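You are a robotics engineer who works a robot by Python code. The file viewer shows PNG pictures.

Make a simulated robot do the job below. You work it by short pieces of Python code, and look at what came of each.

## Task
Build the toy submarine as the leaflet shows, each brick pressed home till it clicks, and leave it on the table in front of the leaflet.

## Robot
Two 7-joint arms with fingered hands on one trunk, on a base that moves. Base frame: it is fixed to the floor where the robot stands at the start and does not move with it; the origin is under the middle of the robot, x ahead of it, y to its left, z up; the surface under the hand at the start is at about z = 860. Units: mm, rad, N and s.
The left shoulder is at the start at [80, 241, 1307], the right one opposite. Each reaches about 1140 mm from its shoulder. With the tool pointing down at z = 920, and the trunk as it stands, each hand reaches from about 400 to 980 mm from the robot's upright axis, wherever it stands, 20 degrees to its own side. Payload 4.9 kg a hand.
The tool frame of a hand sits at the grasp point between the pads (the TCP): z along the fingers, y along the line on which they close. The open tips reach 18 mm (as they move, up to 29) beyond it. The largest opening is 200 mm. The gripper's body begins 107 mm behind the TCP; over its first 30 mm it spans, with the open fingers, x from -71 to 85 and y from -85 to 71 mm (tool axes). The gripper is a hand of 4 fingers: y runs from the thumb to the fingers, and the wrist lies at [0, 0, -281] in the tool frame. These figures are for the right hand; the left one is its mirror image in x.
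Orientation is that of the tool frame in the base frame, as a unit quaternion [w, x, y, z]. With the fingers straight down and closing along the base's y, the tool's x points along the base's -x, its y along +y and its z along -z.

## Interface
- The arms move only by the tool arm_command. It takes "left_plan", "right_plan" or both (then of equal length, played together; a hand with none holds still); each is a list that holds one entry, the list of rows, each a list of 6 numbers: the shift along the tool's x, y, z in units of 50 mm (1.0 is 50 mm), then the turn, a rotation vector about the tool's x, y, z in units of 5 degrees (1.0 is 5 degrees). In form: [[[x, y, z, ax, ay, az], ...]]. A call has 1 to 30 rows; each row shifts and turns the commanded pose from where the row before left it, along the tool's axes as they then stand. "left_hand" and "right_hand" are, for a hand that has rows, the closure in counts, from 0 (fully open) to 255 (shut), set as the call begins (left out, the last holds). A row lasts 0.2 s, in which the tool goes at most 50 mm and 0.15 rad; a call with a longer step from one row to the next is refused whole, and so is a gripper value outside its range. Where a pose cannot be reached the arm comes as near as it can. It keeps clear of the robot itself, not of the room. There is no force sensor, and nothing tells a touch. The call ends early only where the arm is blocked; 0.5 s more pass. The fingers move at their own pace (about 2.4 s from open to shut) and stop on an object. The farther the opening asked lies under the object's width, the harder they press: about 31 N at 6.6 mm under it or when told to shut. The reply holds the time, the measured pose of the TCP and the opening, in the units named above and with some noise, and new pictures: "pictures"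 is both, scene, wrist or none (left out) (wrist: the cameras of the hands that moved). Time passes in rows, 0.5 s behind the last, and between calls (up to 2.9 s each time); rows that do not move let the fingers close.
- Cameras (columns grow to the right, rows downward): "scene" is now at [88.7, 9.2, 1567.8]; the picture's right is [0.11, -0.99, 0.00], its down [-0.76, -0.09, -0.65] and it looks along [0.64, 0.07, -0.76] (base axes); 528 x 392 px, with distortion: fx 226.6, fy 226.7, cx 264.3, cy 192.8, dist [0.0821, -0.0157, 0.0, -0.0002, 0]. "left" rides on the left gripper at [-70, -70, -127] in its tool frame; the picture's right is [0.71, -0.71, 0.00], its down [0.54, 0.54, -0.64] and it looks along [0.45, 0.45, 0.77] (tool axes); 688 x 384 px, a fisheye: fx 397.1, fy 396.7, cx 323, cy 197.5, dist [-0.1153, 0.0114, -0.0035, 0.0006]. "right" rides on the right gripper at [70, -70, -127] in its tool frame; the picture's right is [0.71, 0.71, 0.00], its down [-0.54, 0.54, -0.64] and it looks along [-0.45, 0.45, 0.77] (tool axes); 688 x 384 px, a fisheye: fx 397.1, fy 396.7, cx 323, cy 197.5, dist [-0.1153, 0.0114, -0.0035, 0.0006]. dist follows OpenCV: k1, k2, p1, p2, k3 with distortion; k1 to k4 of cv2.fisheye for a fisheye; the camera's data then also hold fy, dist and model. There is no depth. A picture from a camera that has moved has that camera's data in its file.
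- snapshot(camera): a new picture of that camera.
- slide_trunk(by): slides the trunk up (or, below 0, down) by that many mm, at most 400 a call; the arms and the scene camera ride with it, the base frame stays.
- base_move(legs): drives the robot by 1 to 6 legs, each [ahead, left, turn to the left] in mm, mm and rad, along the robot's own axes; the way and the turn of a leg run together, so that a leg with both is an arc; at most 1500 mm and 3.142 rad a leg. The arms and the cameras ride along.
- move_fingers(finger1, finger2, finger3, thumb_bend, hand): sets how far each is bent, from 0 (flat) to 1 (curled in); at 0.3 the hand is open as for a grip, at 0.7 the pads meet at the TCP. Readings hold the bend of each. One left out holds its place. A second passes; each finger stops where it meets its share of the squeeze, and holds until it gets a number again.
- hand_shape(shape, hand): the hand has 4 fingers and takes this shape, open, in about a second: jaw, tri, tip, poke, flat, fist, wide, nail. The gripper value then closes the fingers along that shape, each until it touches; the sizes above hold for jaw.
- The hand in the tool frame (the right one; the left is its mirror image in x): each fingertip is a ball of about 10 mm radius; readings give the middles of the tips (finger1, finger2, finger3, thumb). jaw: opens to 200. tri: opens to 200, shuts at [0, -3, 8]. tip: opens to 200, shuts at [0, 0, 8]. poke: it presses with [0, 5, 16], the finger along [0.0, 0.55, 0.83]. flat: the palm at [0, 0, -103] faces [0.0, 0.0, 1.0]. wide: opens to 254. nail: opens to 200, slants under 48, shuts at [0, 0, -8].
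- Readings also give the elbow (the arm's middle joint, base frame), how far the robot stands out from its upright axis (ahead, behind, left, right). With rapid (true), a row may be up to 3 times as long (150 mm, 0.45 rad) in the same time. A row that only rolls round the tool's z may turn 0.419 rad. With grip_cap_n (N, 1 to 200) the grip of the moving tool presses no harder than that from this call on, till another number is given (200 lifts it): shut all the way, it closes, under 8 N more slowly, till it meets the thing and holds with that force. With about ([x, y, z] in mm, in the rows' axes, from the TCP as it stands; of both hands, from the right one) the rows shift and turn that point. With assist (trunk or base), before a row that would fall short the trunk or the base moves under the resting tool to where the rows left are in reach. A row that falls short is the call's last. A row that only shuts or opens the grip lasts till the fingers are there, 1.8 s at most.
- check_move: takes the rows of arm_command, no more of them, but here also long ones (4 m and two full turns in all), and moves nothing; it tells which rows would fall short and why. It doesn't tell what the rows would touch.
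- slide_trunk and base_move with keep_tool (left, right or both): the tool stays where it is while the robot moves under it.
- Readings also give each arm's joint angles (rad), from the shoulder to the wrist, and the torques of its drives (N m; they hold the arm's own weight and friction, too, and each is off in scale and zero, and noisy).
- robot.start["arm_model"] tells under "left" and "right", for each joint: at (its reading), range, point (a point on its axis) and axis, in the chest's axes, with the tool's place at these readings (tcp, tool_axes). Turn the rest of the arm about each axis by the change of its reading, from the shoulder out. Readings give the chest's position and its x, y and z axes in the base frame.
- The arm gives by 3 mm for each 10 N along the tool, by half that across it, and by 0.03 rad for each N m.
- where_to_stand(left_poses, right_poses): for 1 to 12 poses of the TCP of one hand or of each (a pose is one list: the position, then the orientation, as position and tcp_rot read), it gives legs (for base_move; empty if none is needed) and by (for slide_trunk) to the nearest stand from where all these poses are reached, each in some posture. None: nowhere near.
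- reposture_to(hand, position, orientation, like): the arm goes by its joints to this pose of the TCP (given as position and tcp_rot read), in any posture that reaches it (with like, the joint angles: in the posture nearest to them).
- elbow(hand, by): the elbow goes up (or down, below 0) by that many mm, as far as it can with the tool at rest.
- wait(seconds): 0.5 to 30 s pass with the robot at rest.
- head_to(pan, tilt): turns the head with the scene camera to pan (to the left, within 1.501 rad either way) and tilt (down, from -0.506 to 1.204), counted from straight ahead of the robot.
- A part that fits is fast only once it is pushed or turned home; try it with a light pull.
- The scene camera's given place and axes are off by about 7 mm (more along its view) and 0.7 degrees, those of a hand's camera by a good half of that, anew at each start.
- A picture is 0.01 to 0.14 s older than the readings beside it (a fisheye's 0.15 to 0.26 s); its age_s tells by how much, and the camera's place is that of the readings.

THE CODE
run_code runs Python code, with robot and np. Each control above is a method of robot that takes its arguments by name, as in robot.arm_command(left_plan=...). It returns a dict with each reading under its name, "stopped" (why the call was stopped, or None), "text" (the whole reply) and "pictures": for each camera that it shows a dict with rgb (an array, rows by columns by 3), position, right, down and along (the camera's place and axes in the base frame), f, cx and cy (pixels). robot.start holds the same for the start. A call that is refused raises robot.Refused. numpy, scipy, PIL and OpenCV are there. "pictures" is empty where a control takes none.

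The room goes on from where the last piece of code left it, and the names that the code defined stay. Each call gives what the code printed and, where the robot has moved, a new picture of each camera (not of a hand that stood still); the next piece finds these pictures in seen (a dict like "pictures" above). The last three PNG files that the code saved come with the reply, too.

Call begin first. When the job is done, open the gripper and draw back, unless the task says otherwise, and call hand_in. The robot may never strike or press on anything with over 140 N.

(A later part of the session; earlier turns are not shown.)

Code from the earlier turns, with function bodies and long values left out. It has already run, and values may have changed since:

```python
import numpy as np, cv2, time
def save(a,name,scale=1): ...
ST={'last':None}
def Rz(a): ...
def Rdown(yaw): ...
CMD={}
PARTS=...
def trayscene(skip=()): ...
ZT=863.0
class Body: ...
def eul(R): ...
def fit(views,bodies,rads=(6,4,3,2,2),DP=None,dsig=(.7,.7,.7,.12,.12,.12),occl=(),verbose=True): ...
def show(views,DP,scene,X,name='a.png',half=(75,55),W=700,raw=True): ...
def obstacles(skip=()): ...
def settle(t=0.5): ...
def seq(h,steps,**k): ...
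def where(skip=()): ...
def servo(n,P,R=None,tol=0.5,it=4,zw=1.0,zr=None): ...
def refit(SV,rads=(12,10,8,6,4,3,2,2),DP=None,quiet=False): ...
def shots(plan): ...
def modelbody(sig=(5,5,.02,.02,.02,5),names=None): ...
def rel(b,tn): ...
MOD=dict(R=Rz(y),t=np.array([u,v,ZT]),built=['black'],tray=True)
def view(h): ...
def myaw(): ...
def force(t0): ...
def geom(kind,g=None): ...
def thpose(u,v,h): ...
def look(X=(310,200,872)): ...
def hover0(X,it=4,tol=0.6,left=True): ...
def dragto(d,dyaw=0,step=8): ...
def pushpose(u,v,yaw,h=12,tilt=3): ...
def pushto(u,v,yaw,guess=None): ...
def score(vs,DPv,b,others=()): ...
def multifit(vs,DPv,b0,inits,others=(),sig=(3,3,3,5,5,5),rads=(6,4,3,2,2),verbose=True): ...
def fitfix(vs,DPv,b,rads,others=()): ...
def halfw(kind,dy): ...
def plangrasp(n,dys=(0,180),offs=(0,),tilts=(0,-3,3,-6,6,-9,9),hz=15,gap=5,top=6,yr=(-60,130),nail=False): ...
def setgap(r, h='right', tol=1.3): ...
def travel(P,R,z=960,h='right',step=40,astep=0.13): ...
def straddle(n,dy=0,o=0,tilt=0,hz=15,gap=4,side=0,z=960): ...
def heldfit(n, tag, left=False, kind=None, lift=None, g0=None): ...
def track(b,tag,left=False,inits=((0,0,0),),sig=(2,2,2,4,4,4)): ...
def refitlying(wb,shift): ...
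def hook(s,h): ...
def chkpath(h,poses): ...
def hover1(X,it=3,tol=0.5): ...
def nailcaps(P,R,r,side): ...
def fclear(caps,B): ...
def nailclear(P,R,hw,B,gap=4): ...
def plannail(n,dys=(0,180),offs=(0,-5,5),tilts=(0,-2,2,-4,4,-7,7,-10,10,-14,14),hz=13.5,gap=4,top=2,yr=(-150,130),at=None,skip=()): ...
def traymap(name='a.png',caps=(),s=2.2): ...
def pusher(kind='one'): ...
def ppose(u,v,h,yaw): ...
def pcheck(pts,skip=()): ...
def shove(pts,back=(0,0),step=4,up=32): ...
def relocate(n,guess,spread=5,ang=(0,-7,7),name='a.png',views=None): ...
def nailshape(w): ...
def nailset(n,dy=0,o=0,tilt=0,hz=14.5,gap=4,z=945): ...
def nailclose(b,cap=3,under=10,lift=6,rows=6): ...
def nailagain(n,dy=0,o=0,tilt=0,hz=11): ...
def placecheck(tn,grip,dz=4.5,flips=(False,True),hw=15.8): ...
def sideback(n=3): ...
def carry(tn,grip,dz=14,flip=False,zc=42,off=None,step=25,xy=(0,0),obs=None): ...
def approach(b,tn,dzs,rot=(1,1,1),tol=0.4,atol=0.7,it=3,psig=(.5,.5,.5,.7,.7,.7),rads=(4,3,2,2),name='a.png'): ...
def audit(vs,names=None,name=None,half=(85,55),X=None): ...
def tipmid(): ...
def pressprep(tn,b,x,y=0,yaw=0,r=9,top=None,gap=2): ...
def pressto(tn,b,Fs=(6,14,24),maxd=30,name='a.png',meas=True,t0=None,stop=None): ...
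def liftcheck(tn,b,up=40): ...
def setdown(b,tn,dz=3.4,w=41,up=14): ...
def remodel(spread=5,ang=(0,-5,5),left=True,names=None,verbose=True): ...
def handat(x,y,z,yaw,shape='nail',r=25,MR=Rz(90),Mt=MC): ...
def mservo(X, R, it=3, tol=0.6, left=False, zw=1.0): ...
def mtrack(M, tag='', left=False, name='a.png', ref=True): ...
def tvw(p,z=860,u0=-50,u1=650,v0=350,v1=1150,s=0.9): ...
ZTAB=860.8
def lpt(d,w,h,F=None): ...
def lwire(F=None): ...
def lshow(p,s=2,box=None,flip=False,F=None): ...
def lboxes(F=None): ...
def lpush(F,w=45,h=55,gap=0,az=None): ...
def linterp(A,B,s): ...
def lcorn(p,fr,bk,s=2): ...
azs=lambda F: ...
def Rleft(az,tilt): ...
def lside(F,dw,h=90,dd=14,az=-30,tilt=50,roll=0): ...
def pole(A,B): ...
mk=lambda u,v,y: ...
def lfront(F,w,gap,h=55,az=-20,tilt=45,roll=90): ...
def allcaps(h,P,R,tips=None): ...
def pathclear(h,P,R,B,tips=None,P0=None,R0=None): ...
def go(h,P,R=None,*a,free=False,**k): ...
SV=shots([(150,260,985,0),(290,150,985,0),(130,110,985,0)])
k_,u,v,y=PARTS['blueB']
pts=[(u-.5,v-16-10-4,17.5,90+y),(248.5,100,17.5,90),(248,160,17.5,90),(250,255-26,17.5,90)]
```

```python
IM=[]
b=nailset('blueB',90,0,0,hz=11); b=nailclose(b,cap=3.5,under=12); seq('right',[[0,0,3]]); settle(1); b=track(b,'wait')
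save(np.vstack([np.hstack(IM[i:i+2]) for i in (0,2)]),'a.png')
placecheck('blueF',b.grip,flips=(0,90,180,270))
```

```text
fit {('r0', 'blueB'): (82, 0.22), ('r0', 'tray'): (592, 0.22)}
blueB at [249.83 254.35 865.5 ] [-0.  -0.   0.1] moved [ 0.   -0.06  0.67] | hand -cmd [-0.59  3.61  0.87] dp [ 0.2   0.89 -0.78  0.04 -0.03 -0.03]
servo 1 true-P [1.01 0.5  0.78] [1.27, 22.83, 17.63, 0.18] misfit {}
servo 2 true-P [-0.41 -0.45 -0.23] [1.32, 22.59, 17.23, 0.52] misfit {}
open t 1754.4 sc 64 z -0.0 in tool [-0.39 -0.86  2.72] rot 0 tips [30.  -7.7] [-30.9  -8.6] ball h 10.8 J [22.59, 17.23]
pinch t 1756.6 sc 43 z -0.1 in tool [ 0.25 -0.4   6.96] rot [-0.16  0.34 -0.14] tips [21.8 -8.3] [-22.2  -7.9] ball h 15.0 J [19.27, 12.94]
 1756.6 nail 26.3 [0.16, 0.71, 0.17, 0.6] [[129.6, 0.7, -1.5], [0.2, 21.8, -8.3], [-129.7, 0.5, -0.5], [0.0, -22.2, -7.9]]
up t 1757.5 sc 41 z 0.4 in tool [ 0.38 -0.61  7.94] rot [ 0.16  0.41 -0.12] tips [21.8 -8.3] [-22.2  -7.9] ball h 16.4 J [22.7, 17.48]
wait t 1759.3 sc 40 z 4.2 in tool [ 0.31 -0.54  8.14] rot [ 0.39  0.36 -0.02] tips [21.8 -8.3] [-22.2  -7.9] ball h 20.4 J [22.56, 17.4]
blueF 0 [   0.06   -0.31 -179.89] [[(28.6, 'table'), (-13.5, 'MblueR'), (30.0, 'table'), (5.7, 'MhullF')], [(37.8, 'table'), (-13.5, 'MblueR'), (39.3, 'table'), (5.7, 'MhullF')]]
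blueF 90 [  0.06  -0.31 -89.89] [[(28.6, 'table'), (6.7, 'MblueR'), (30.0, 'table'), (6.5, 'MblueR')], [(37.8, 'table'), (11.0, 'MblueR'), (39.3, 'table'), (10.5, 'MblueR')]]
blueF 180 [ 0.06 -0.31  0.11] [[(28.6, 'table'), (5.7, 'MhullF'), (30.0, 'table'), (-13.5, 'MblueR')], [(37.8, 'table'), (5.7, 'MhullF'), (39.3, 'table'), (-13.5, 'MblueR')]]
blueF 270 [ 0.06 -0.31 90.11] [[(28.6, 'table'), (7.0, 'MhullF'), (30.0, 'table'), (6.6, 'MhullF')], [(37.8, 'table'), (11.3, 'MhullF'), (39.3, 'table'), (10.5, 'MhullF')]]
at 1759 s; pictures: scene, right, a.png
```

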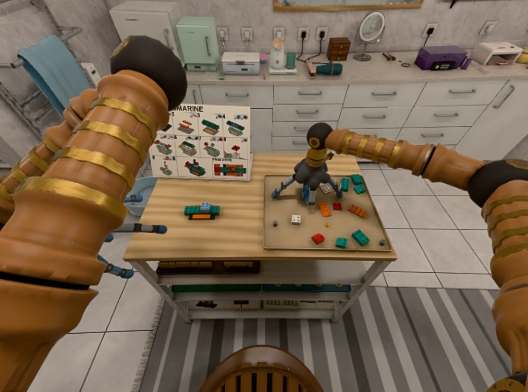

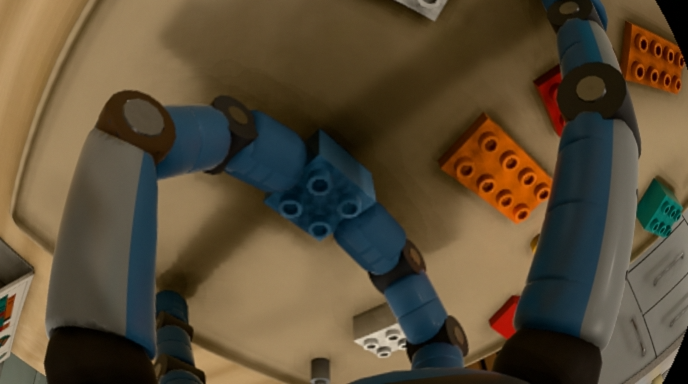

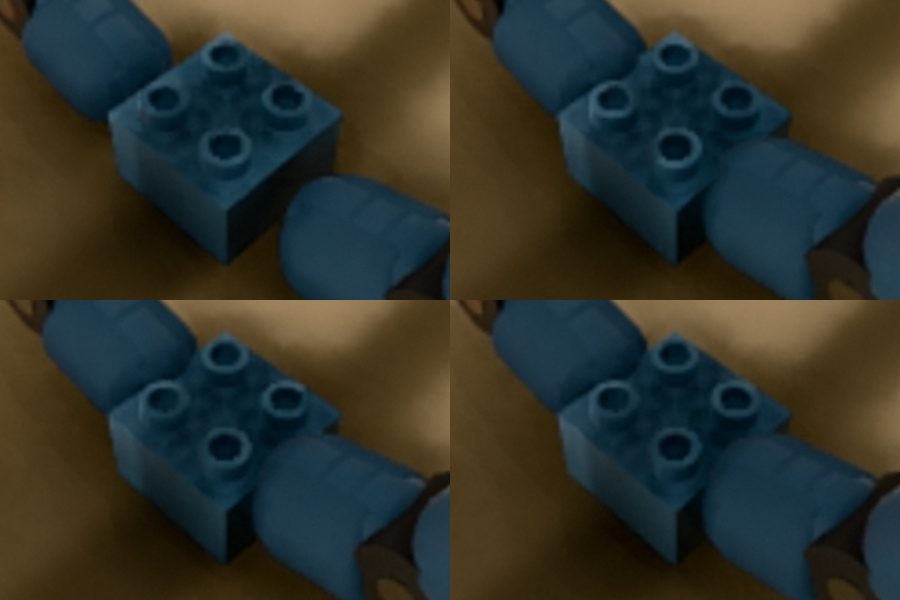

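```python
g0=b.grip[0].copy(); seq('right',[[0,0,3]]); settle(2); b=track(b,'wait2'); assert abs(b.grip[0][2]-g0[2])<0.8
del PARTS['blueB']; ST['off']=np.array([0,-3.,0])
b=carry('blueF',b.grip,dz=26,flip=270,zc=55,xy=(3,0))
```

```text
wait2 t 1761.9 sc 40 z 6.6 in tool [ 0.24 -0.46  8.33] rot [ 0.49  0.47 -0.13] tips [21.8 -8.3] [-22.2  -7.9] ball h 23.1 J [22.62, 17.43]
blueF off [ 3.7   1.22 26.26] ang [ 1.45 -0.01 -0.21] | in tool [ 0.28 -1.12  7.98] | model moved [-0.8   0.81  0.14] | J [26.09, 16.19] cmd z-true 0.1
at 1769 s; pictures: scene, right, a.png
```

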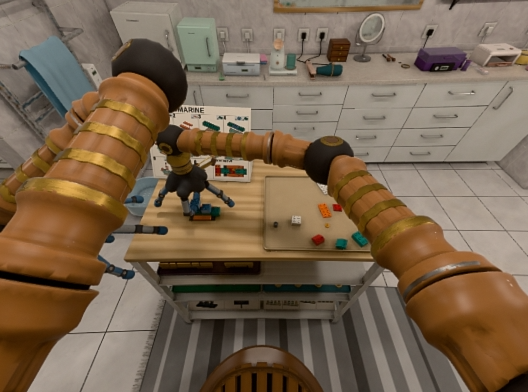

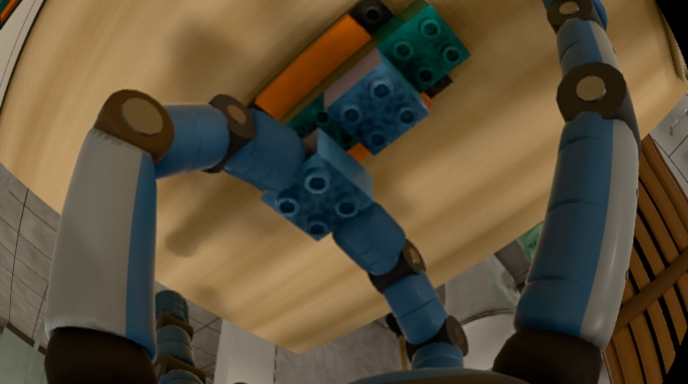

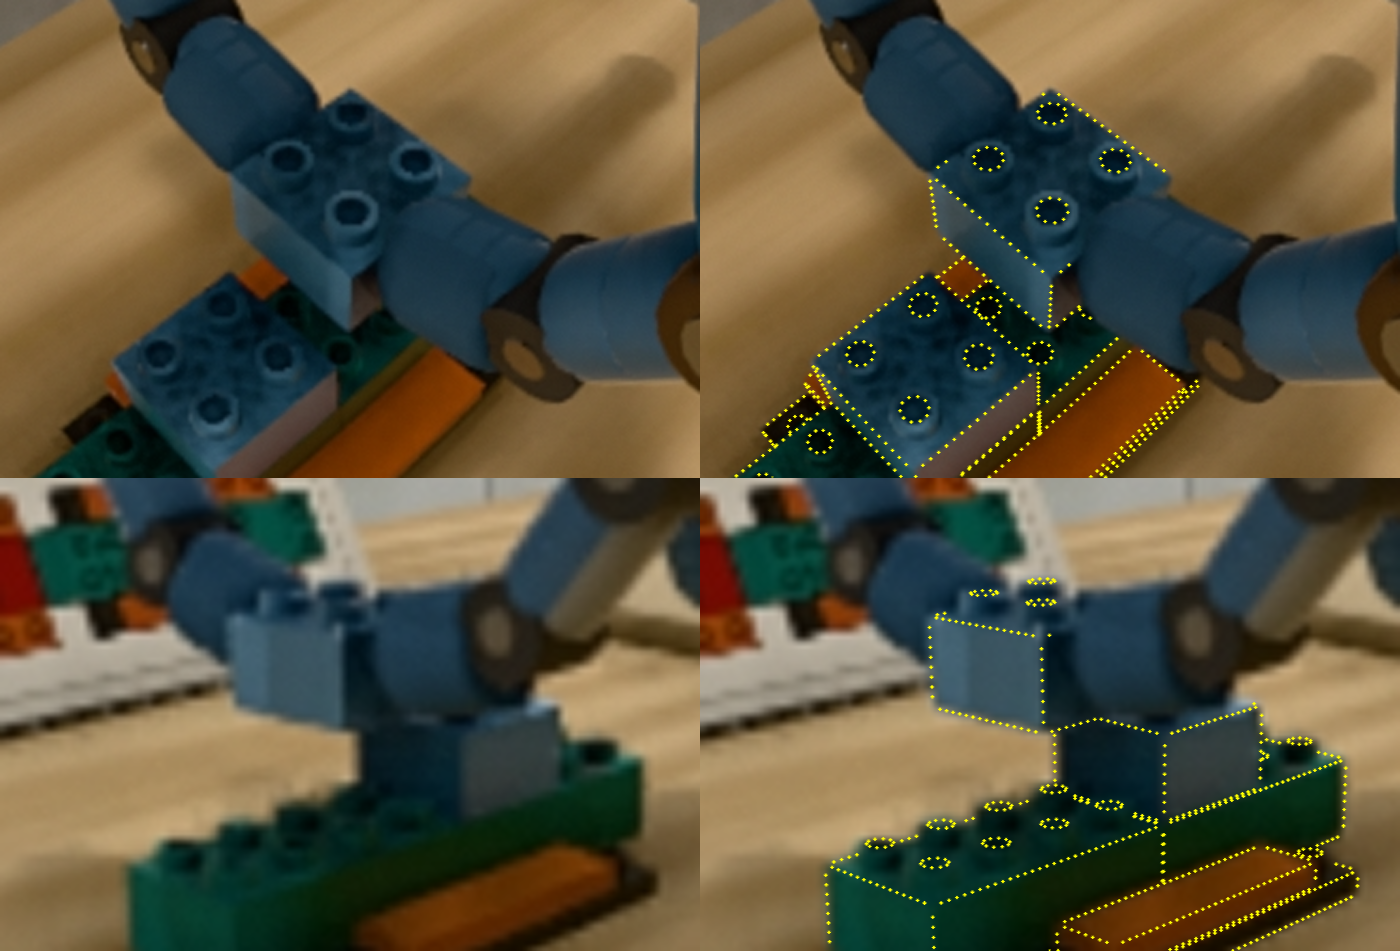

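```python
b=approach(b,'blueF',((12,1.8,0),(6,0.4,0)))
t,e=rel(b,'blueF'); assert np.abs(t[:2]).max()<0.9 and np.abs(e).max()<1.5
b=setdown(b,'blueF',dz=3.4,w=41)
```

```text
blueF off [ 1.34  0.45 12.24] ang [-0.02  0.02  0.02] | in tool [ 0.33 -0.56  8.47] | model moved [ 1.27 -0.63 -0.16] | J [25.71, 15.96] cmd z-true -0.6
blueF off [ 1.58  0.06 11.48] ang [-0.23 -0.09  0.08] | in tool [ 0.21 -0.49  8.63] | model moved [-0.59 -0.06  0.03] | J [25.98, 16.0] cmd z-true -0.2
blueF off [ 0.88 -0.81  5.94] ang [-0.27 -0.28  0.04] | in tool [ 0.13 -0.44  8.74] | model moved [ 0.04 -0.11  0.04] | J [26.09, 16.21] cmd z-true -0.2
blueF off [ 0.02 -0.4   6.39] ang [-0.38 -0.45 -0.14] | in tool [ 0.05 -0.44  8.82] | model moved [-0.35  0.58  0.04] | J [25.69, 16.23] cmd z-true -0.7
blueF off [0.44 0.02 3.56] ang [-0.37 -0.01 -0.03] | in tool [ 0.12 -0.37  8.84] | model moved [-0.68  0.27 -0.01] | J [25.51, 15.71] cmd z-true -0.9
blueF off [ 0.18 -0.04  3.55] ang [-0.69  0.29  0.07] | in tool [-0.52 -0.49 23.2 ] | model moved [-0.97  0.53 -0.04] | J [25.96, 16.36] cmd z-true -1.2
at 1778 s; pictures: scene, right, a.png
```

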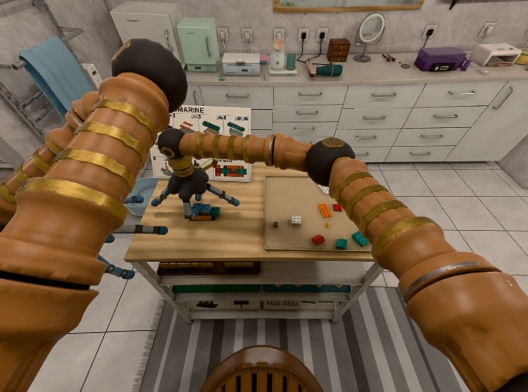

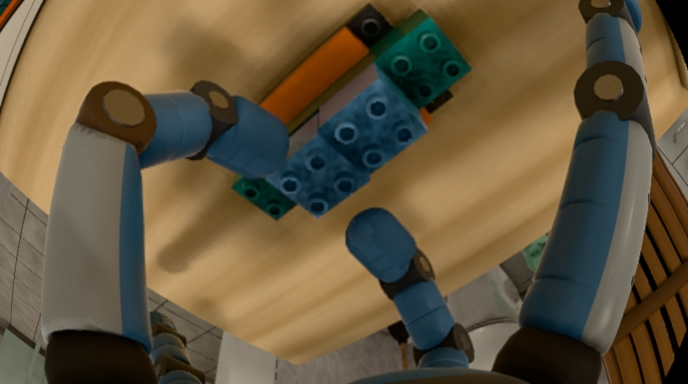

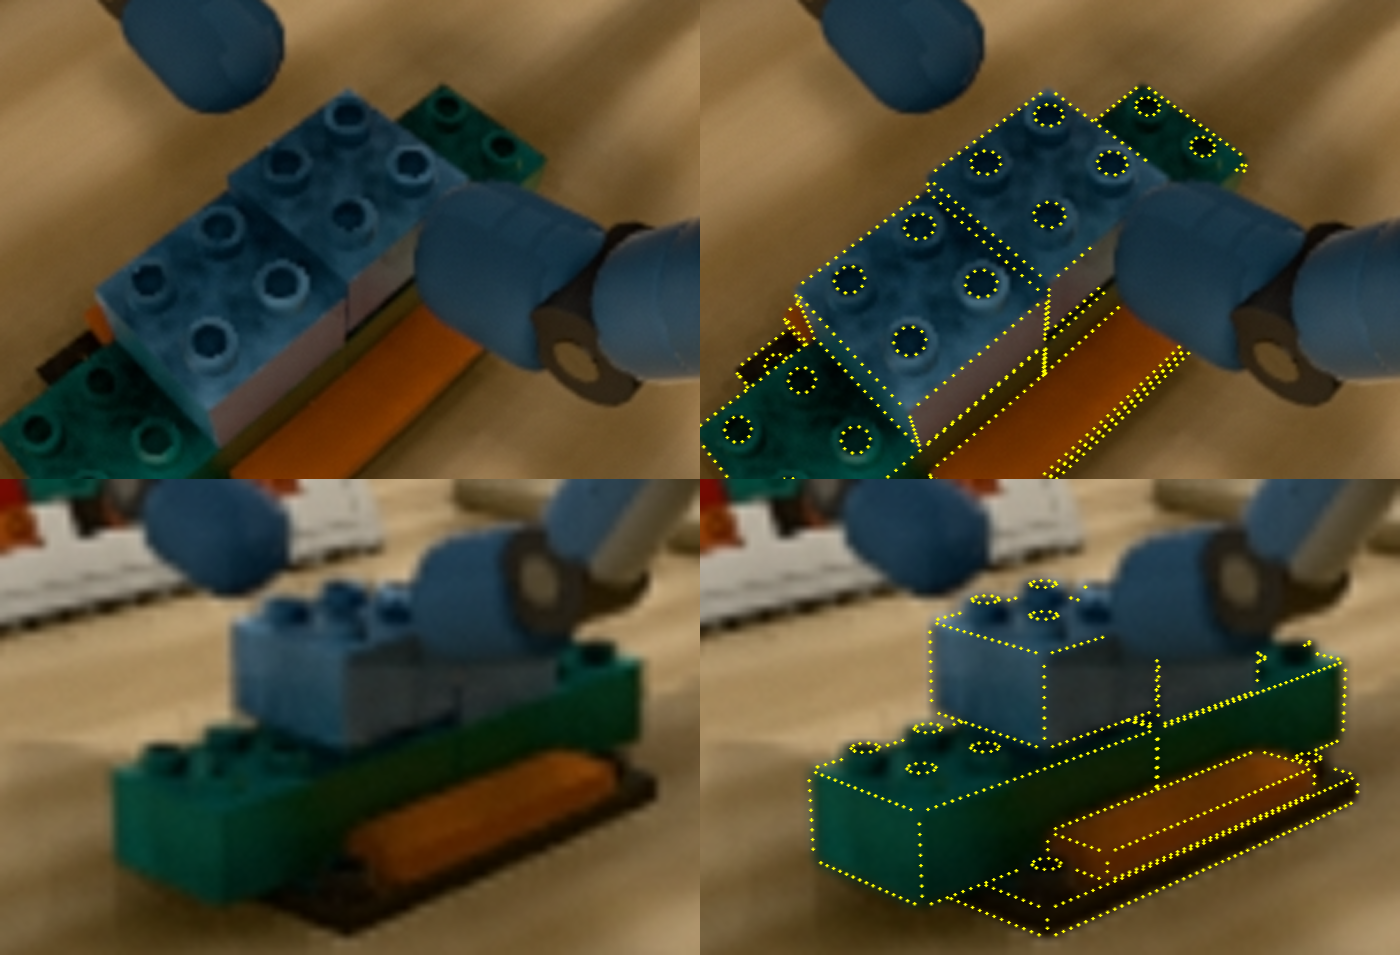

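```python
b=pressprep('blueF',b,16,0,0,r=9)
b=pressto('blueF',b,(8,18,28))
```

```text
[0.06, 0.7, 0.0, 0.7] f2 [-0.2, 9.4, 8.0] th [-0.1, -8.6, 7.9]
blueF off [ 0.13 -0.18  3.58] ang [-0.65  0.52 -0.03] | in tool [-0.61  0.09 58.66] | model moved [ 1.17 -0.64  0.07] | J [25.74, 16.39] cmd z-true -0.5
blueF off [ 0.1  -0.16  3.63] ang [-0.66  0.67 -0.29] | in tool [-0.29  0.48 43.87] | model moved [-0.02  0.38 -0.07] | J [26.43, 16.3] cmd z-true -0.2
tips at [16.02 -0.06 65.15]
blueF off [-0.04 -0.13  2.91] ang [-1.42  0.54 -0.33] | in tool [ 0.    1.08 42.3 ] | model moved [-0.86  0.75  0.  ] | J [23.47, 13.07] cmd z-true -3.9
   down 6.0 F 10.8 [ 1.01 -2.96 -3.23 -1.23] tip [15.88 -1.74 62.92] [0.3, -10.7, 8.2]
blueF off [-0.34  0.24  2.38] ang [-2.07  0.21 -0.25] | in tool [ 0.45  0.18 38.75] | model moved [ 2.38 -0.77 -0.61] | J [21.41, 11.61] cmd z-true -5.4
   down 11.5 F 15.6 [-0.38 -5.02 -4.69  0.45] tip [15.76  2.09 59.96] [0.7, -8.3, 6.9]
blueF off [-0.21 -0.39  0.8 ] ang [-1.53  0.39 -0.41] | in tool [ 0.43  1.04 36.84] | model moved [-1.21  0.01  0.01] | J [17.27, 7.89] cmd z-true -10.2
   down 19.9 F 28.0 [-0.55 -9.16 -8.41 -0.62] tip [16.34 -3.   56.82] [-0.2, -9.7, 8.3]
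at 1794 s; pictures: scene, right, a.png
```

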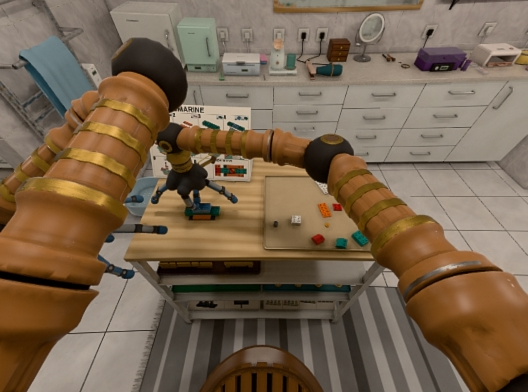

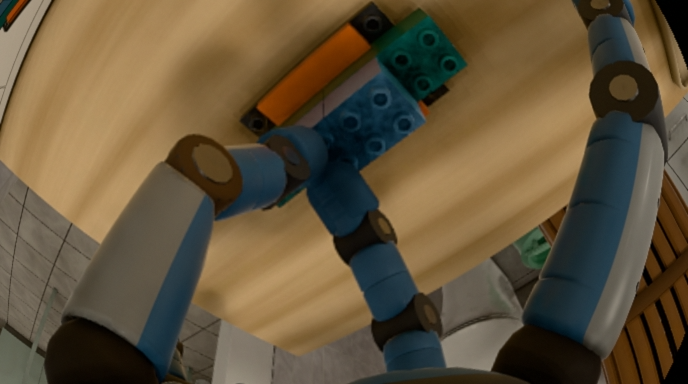

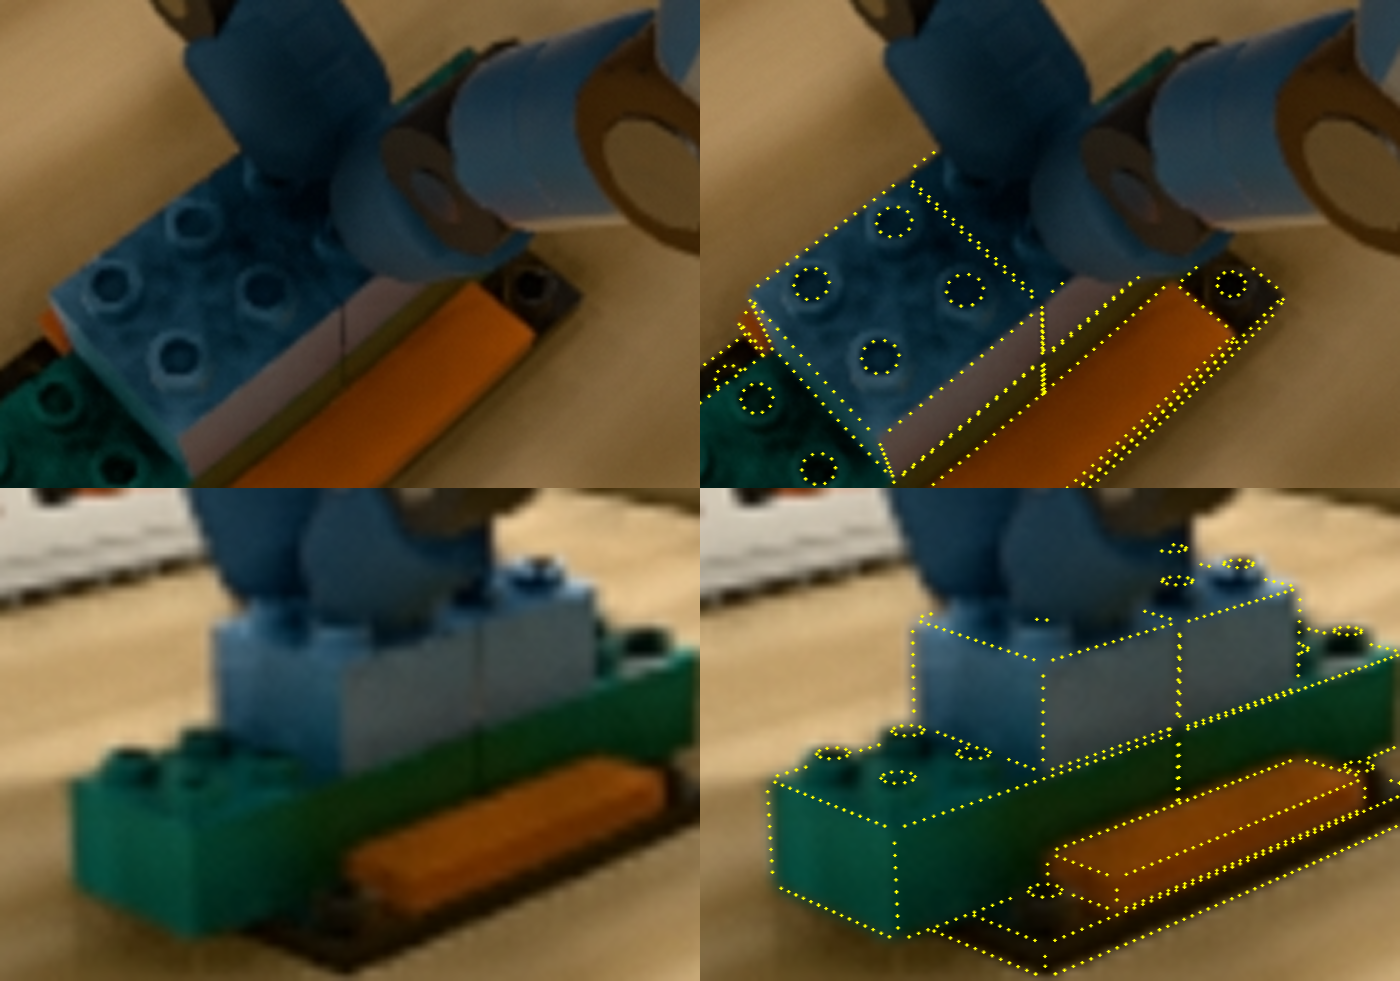

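```python
b=pressto('blueF',b,(34,),t0=ST['t0']); b=liftcheck('blueF',b)
vs=[view('right'),view('left')]; MOD['built'].append('blueF'); audit(vs,name='b.png')
print(MOD['t'],myaw())
```

```text
blueF off [-0.21 -0.5   0.17] ang [-0.98  0.27 -0.43] | in tool [ 0.46  1.41 36.92] | model moved [0.35 0.04 0.02] | J [15.53, 5.96] cmd z-true -11.7
   down 2.0 F 34.5 [ -0.72 -10.9  -10.34  -0.37] tip [16.46 -3.   56.58] [-0.4, -8.8, 7.7]
blueF off [-0.7  -2.01 -0.24] ang [-0.97  0.64 -1.21] | in tool [ 0.84 -0.26 82.82] | model moved [-1.7  -0.86  2.55] | J [25.74, 16.62] cmd z-true -2.2
hullR  [0.14 0.12 0.03] [-0.14 -0.25  0.43]
hullF  [ 0.29 -0.08 -0.15] [ 0.15 -0.17 -0.86]
blueR  [-0.09  0.08  0.53] [ 0.4  -0.26  0.15]
blueF  [-0.18  0.02  0.21] [0.13 0.58 0.03]
[174.29 660.24 860.78] 92.50429966306655
at 1797 s; pictures: scene, right, a.png, b.png
```

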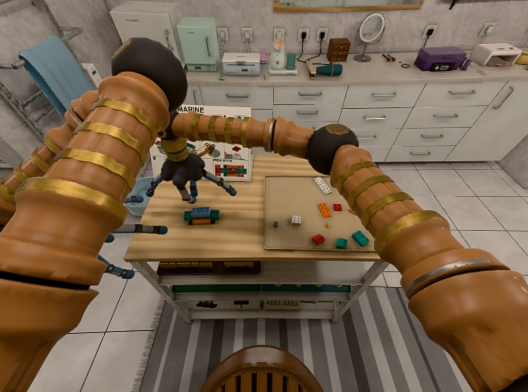

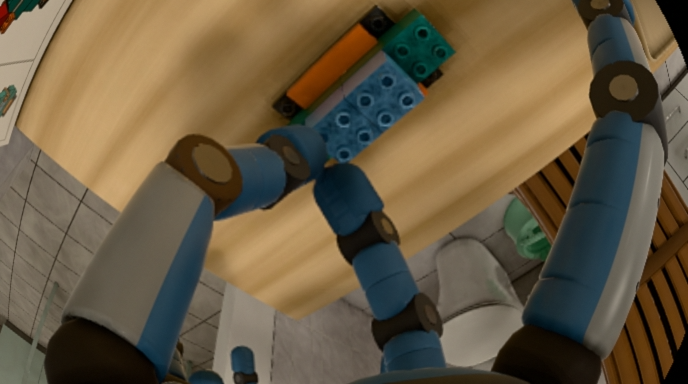

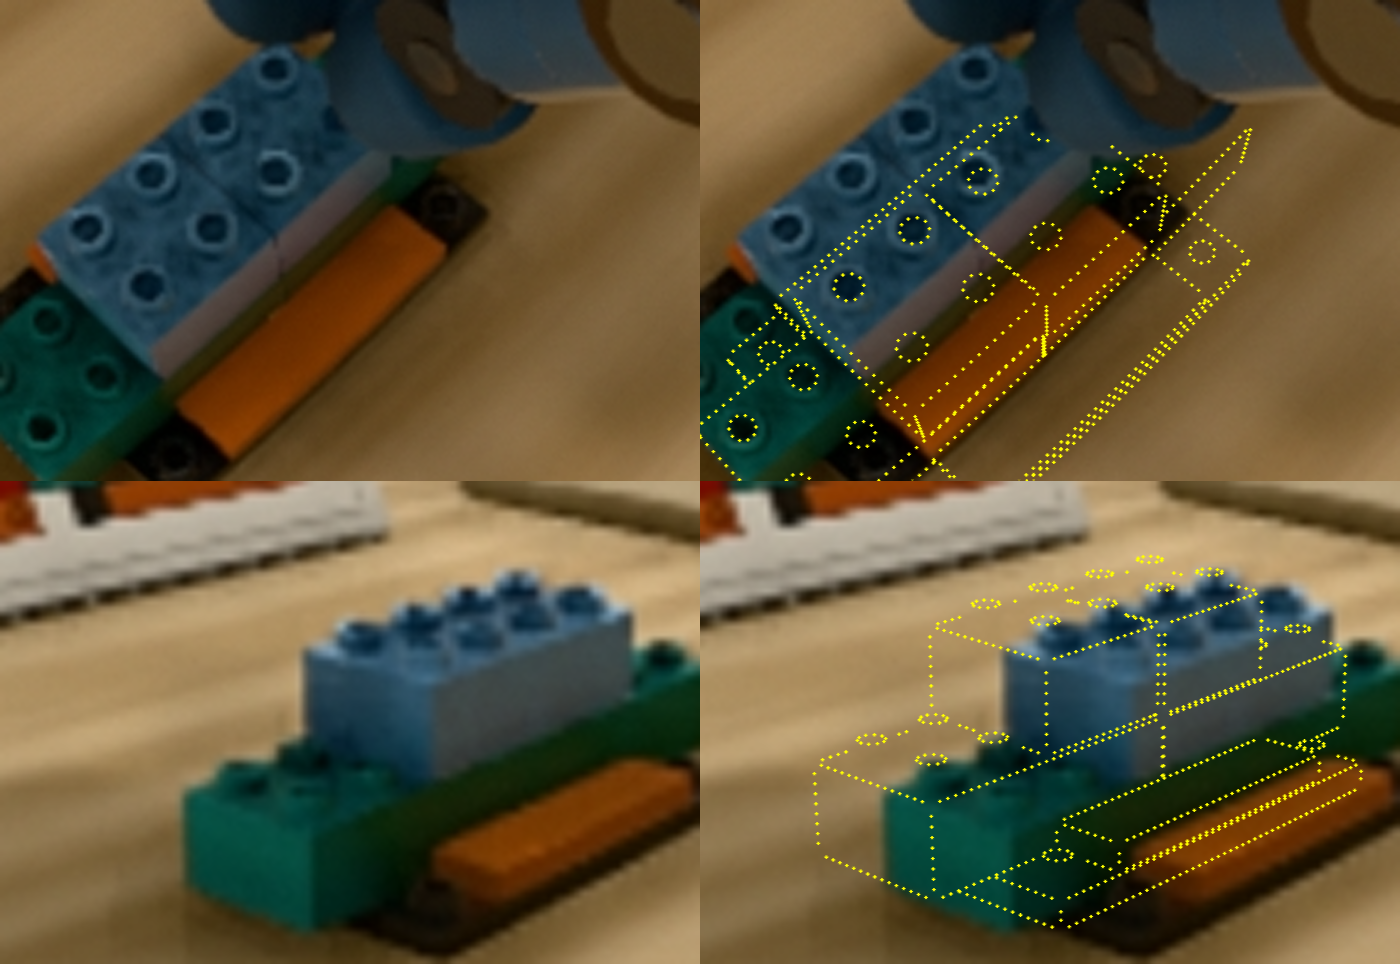

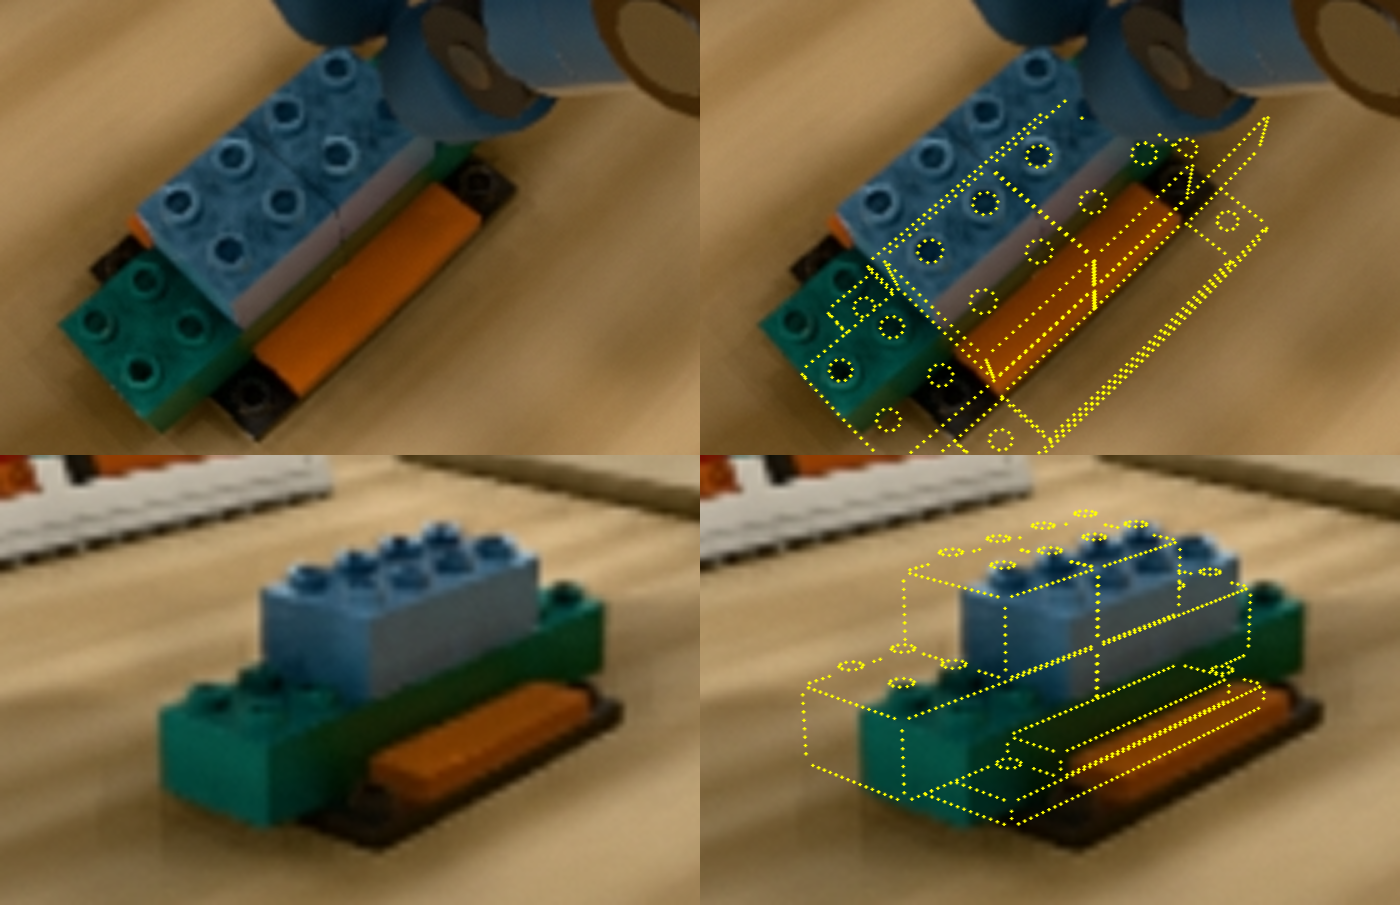

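```python
code=r'''
def findmodel(spread=15,left=True,names=None,ang=(0,),name=None,occ=()):
    vs=[view('right')]+([view('left')] if left else []); DP0=np.zeros((len(vs),6)); M0=modelbody(names=names); res=[]
    for du in (0,-spread,spread):
        for dv in (0,-spread,spread):
            for a in ang:
                b=Body(M0.parts,Rz(a)@M0.R,M0.t+[du,dv,0],(8,8,.02,.02,.02,8),'model'); fitfix(vs,DP0,b,(12,8,5,3),occ); res.append((score(vs,DP0,b,occ),b))
            if len(res)==len(ang) and False: break
    res.sort(key=lambda x:-x[0]); b=res[0][1]; b.sig=np.array((5,5,.02,.02,.02,5)); DPv=fit(vs,[b],(4,3,2,2),occl=occ,verbose=False)
    print('model scores',[round(r[0]) for r in res[:4]],'final %.0f'%score(vs,DPv,b,occ),'moved',(b.t-MOD['t'])[:2],'at',b.t,'yaw %.1f'%eul(b.R)[2])
    MOD['t']=np.array([b.t[0],b.t[1],ZTAB]); MOD['R']=Rz(eul(b.R)[2])
    if name: show(vs,DPv,b.scene(),b.t+[0,0,25],name,half=(90,60))
    return vs
'''
open('h34.py','w').write(code); exec(code)
t_=time.time(); vs=findmodel(); print(time.time()-t_); audit(vs,name='b.png');
```

```text
model scores [74, 40, 37, 8] final 111 moved [-17.23  -0.81] at [157.06 659.43 860.77] yaw 92.9
16.804821968078613
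hullR  [ 0.08 -0.    0.14] [ 0.05 -0.23 -0.01]
hullF  [ 0.02 -0.12 -0.07] [-0.1   0.11  0.3 ]
blueR  [-0.07 -0.05  0.07] [-0.41 -0.12 -0.15]
blueF  [-0.05 -0.11 -0.09] [-0.44  0.23 -0.01]
at 1797 s; pictures: b.png
```

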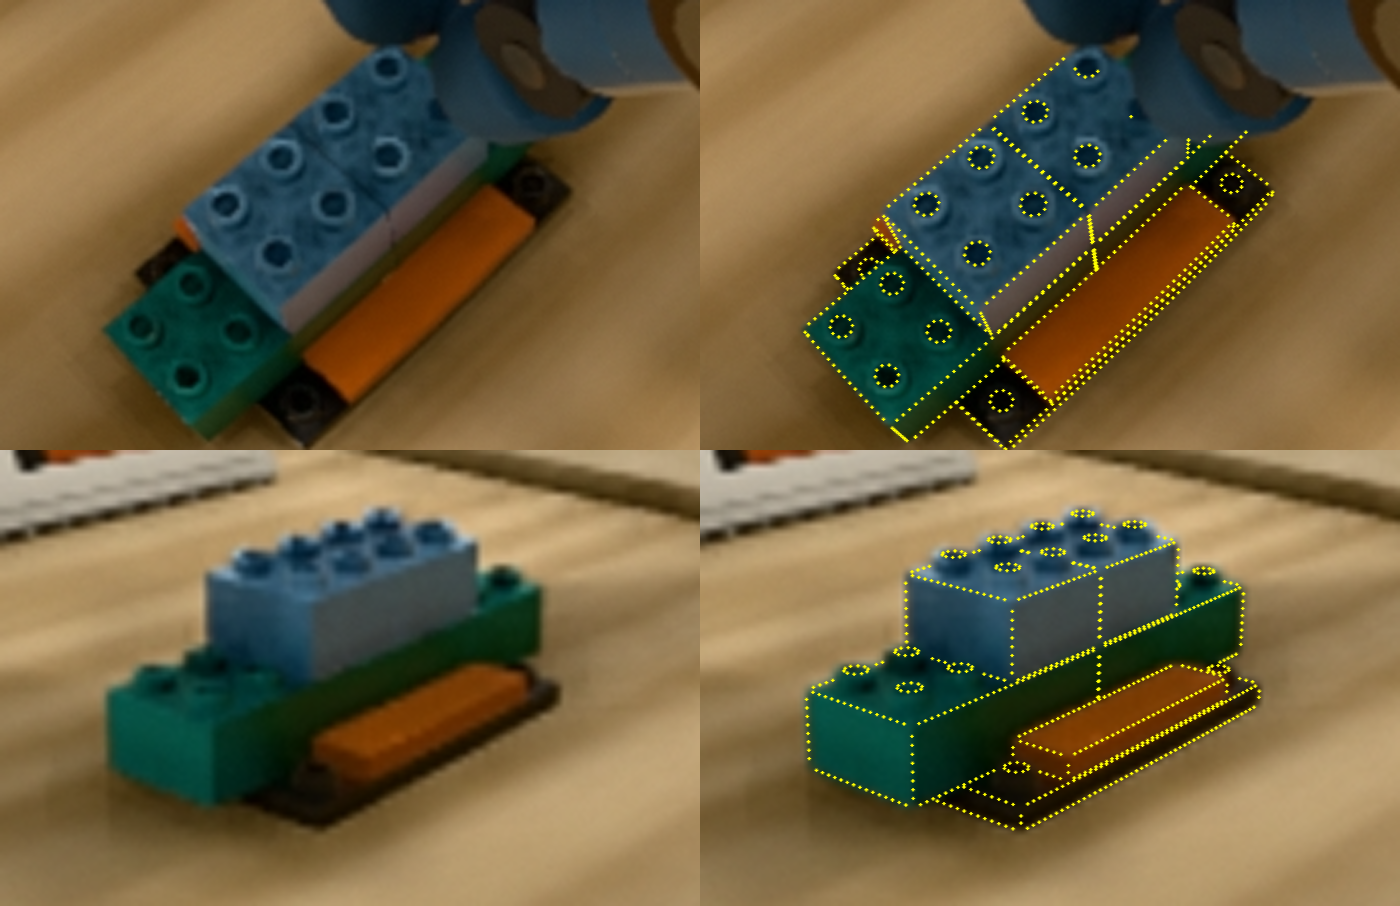

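```python
code=r'''
def outline(kind,u,v,y,n=10):
    m=geom(kind); a,b=m['a'],m['b']; s=np.linspace(-1,1,n); o=np.ones(n)
    X=np.vstack([np.c_[a*s,b*o],np.c_[a*s,-b*o],np.c_[a*o,b*s],np.c_[-a*o,b*s]])
    return X@Rz(y)[:2,:2].T+[u,v]
def gap2(kind,u,v,y,skip):
    X=outline(kind,u,v,y,25); out=[]
    for nm,(R,c,hs) in obstacles(skip).items():
        if nm=='leaflet': continue
        q=np.abs((X-c[:2])@R[:2,:2])-hs[:2]; out.append((round(float((np.linalg.norm(np.maximum(q,0),axis=1)+np.minimum(q.max(1),0)).min()),1),nm))
    return min(out)
def slidecheck(n,path):
    k=PARTS[n][0]; Q=np.array([PARTS[n][1:]]+list(path),float)
    for a,b in zip(Q[:-1],Q[1:]): print(n,b,min(gap2(k,*(a+(b-a)*s),[n]) for s in np.linspace(.1,1,10)))
def dragtop(n,path,r=16,dy=90,press=1.5,step=5,ox=0):
    k,u,v,y=PARTS[n]
    if ST.get('push')!=r or ST.get('slant',True) or ST['last']['right_shape']!='fingers':
        pusher(r)
        if r!='one' and r>11: setgap(r)
    h=geom(k)['h']+11.9; at=lambda u,v,y,h:ppose(u+ox*np.cos(np.radians(y)),v+ox*np.sin(np.radians(y)),h,y+dy)
    P,R=at(u,v,y,h); travel(P+[0,-2,25],R,z=max(945,P[2]+25)); servo(None,P+[0,0,8],R,it=3,tol=.6)
    t0=np.array(ST['last']['right_joint torques']); go('right',CMD['right'][0]-[0,0,5],step=3,quiet=True)
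    for i in range(10):
        go('right',CMD['right'][0]-[0,0,1],quiet=True)
        if force(t0)>3.2: break
    settle(); Pt,Rt=where([n]); print('down',6+i,'F %.1f'%force(t0),'true-P',Pt-P); off=CMD['right'][0]-P-[0,0,press-1]
    for w in path:
        P,R=at(*w,h); go('right',P+off,R,step=step,astep=.05,quiet=True); settle(); Pt,Rt=where([n]); print('  at',w,'true-P',Pt-P)
        if Pt[2]-P[2]>1.5: off[2]-=1
    seq('right',[[0,0,3],[0,0,5],[0,0,15]]); go('right',CMD['right'][0]+R@[28,-28,-15],quiet=True); settle(); relocate(n,path[-1])
'''
open('h35.py','w').write(code); exec(code)
pathC=[(272,98,-25),(252,108,-70),(248,135,-90),(248,255,-90),(330,345,-90)]
slidecheck('t24C',pathC)
old=list(PARTS['t24C']); PARTS['t24C'][1:]=pathC[-1]
pathB=[(342,45,7),(330,82,0),(270,100,-30),(250,115,-90),(248,255,-90)]; slidecheck('t23B',pathB)
plannail('t23B',dys=(180,),hz=11,at=[248,255,-90],offs=(0,),top=1)
PARTS['t24C']=old
pathA=[(80,80,45),(90,72,90)]; slidecheck('t23A',pathA); plannail('t23A',dys=(0,),hz=11,at=list(pathA[-1]),offs=(0,),top=3)
```

```text
t24C [272.  98. -25.] (16.7, 'tslB')
t24C [252. 108. -70.] (8.6, 'rplate')
t24C [248. 135. -90.] (8.8, 'rplate')
t24C [248. 255. -90.] (6.5, 'wplate')
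t24C [330. 345. -90.] (28.5, 'rimF')
t23B [342.  45.   7.] (0.0, 'rimF')
t23B [330.  82.   0.] (4.2, 'rimF')
t23B [270. 100. -30.] (16.7, 'tslB')
t23B [250. 115. -90.] (15.8, 'rplate')
t23B [248. 255. -90.] (5.1, 'wplate')
t23B (-1.5, 180, 90, 0, 0, [(20.1, 'rplate'), (31.0, 'orA'), (11.7, 'rimL'), (47.7, 't24C')], (-5.0, -5.0))
t23A [80. 80. 45.] (16.3, 'rimN')
t23A [90. 72. 90.] (26.1, 'greyB')
t23A (3.6, 0, 90, 0, -4, [(34.0, 'rimR'), (9.7, 'rimN'), (8.2, 'rslope'), (5.3, 'orB')], (33.4, 4.2))
t23A (3.3, 0, 90, 0, -7, [(32.3, 'rimR'), (9.7, 'rimN'), (11.1, 'rslope'), (5.0, 'orB')], (30.4, 11.1))
t23A (3.0, 0, 90, 0, -10, [(30.8, 'rimR'), (9.6, 'rimN'), (16.3, 'rslope'), (4.7, 'orB')], (27.9, 18.0))
at 1797 s; pictures: none, as the robot has not moved
```

```python
go('right',[170,430,985],Rdown(75),quiet=True)
pathC=[(272,98,-25),(252,108,-70),(247,135,-90),(246,255,-90),(330,345,-90)]
dragtop('t24C',pathC,r=16)
```

```text
pusher [[139.6, 0.3, -10.1], [-0.7, 18.3, 8.6], [-139.7, 0.0, -10.5], [1.0, -17.2, 8.2]]
gap [0.06, 0.68, 0.09, 0.67] f2 [-0.3, 15.1, 8.6] th [1.0, -17.2, 8.2]
servo 2 true-P [ 0.06 -1.08 -0.89] [1.0, 24.79, 16.95, 0.44] misfit {}
down 9 F 1.4 true-P [-0.12 -1.13 -1.3 ]
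  at (272, 98, -25) true-P [ 0.49 -1.18 -0.46]
  at (252, 108, -70) true-P [ 0.96 -1.87 -0.74]
  at (247, 135, -90) true-P [ 2.39 -1.37 -0.12]
  at (246, 255, -90) true-P [ 1.37 -0.5  -1.21]
  at (330, 345, -90) true-P [-0.03 -0.13  0.71]
t24C score 42 [327.53 346.29 -85.88] misfit {'wplate': 1.1}
at 1840 s; pictures: scene, right, a.png
```

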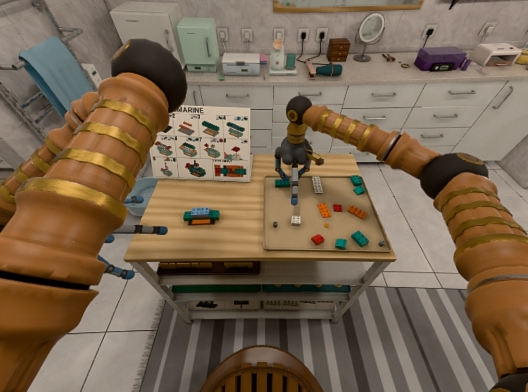

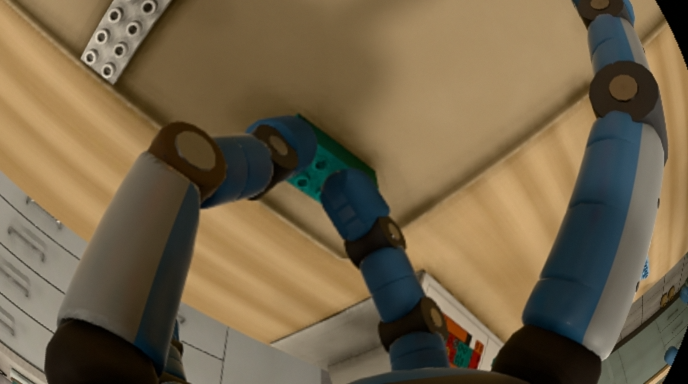

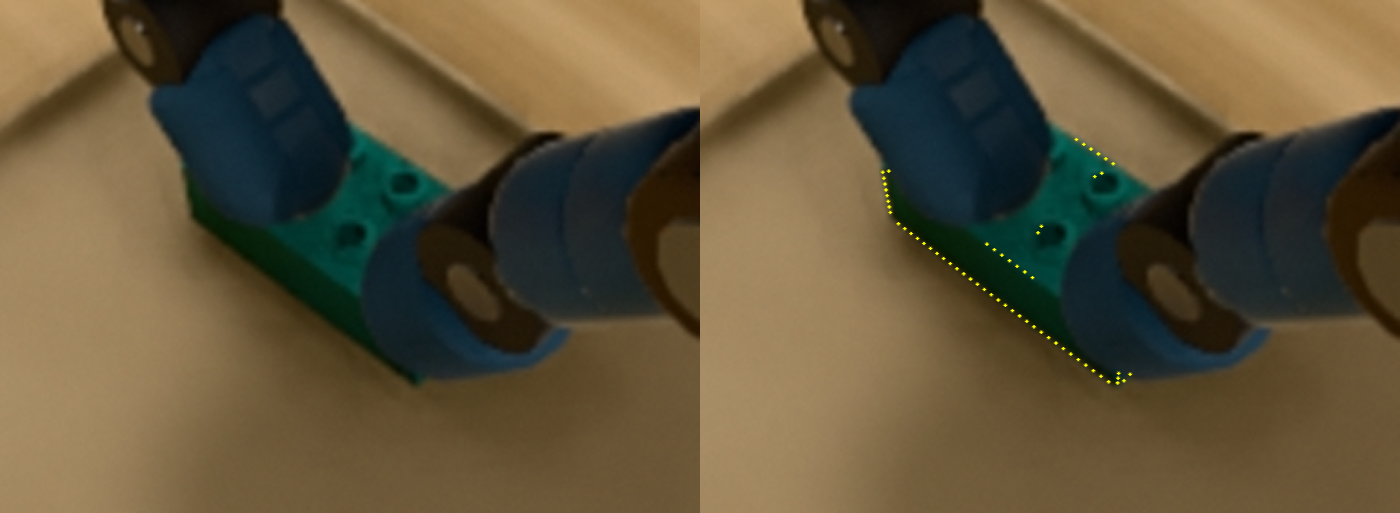

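```python
SV=shots([(270,170,975,0),(280,60,975,0),(150,110,975,0)])
relocate('wplate',(321,185,10),spread=8,ang=(0,-10,10),views=SV[:1],name=None)
DPs=refit(SV,rads=(6,4,3,2,2),quiet=True)
show(SV[:2],DPs[:2],trayscene(),np.array([290,130,ZT]),'a.png',half=(150,100))
```

```text
wplate score 41 [325.09 196.96   0.21] misfit {}
rplate [199.94 137.78  -5.32] [-2.42 -1.83 -1.15]
t24C [328.   347.24 -86.07] [ 0.47  0.95 -0.18]
at 1845 s; pictures: scene, right, a.png
```

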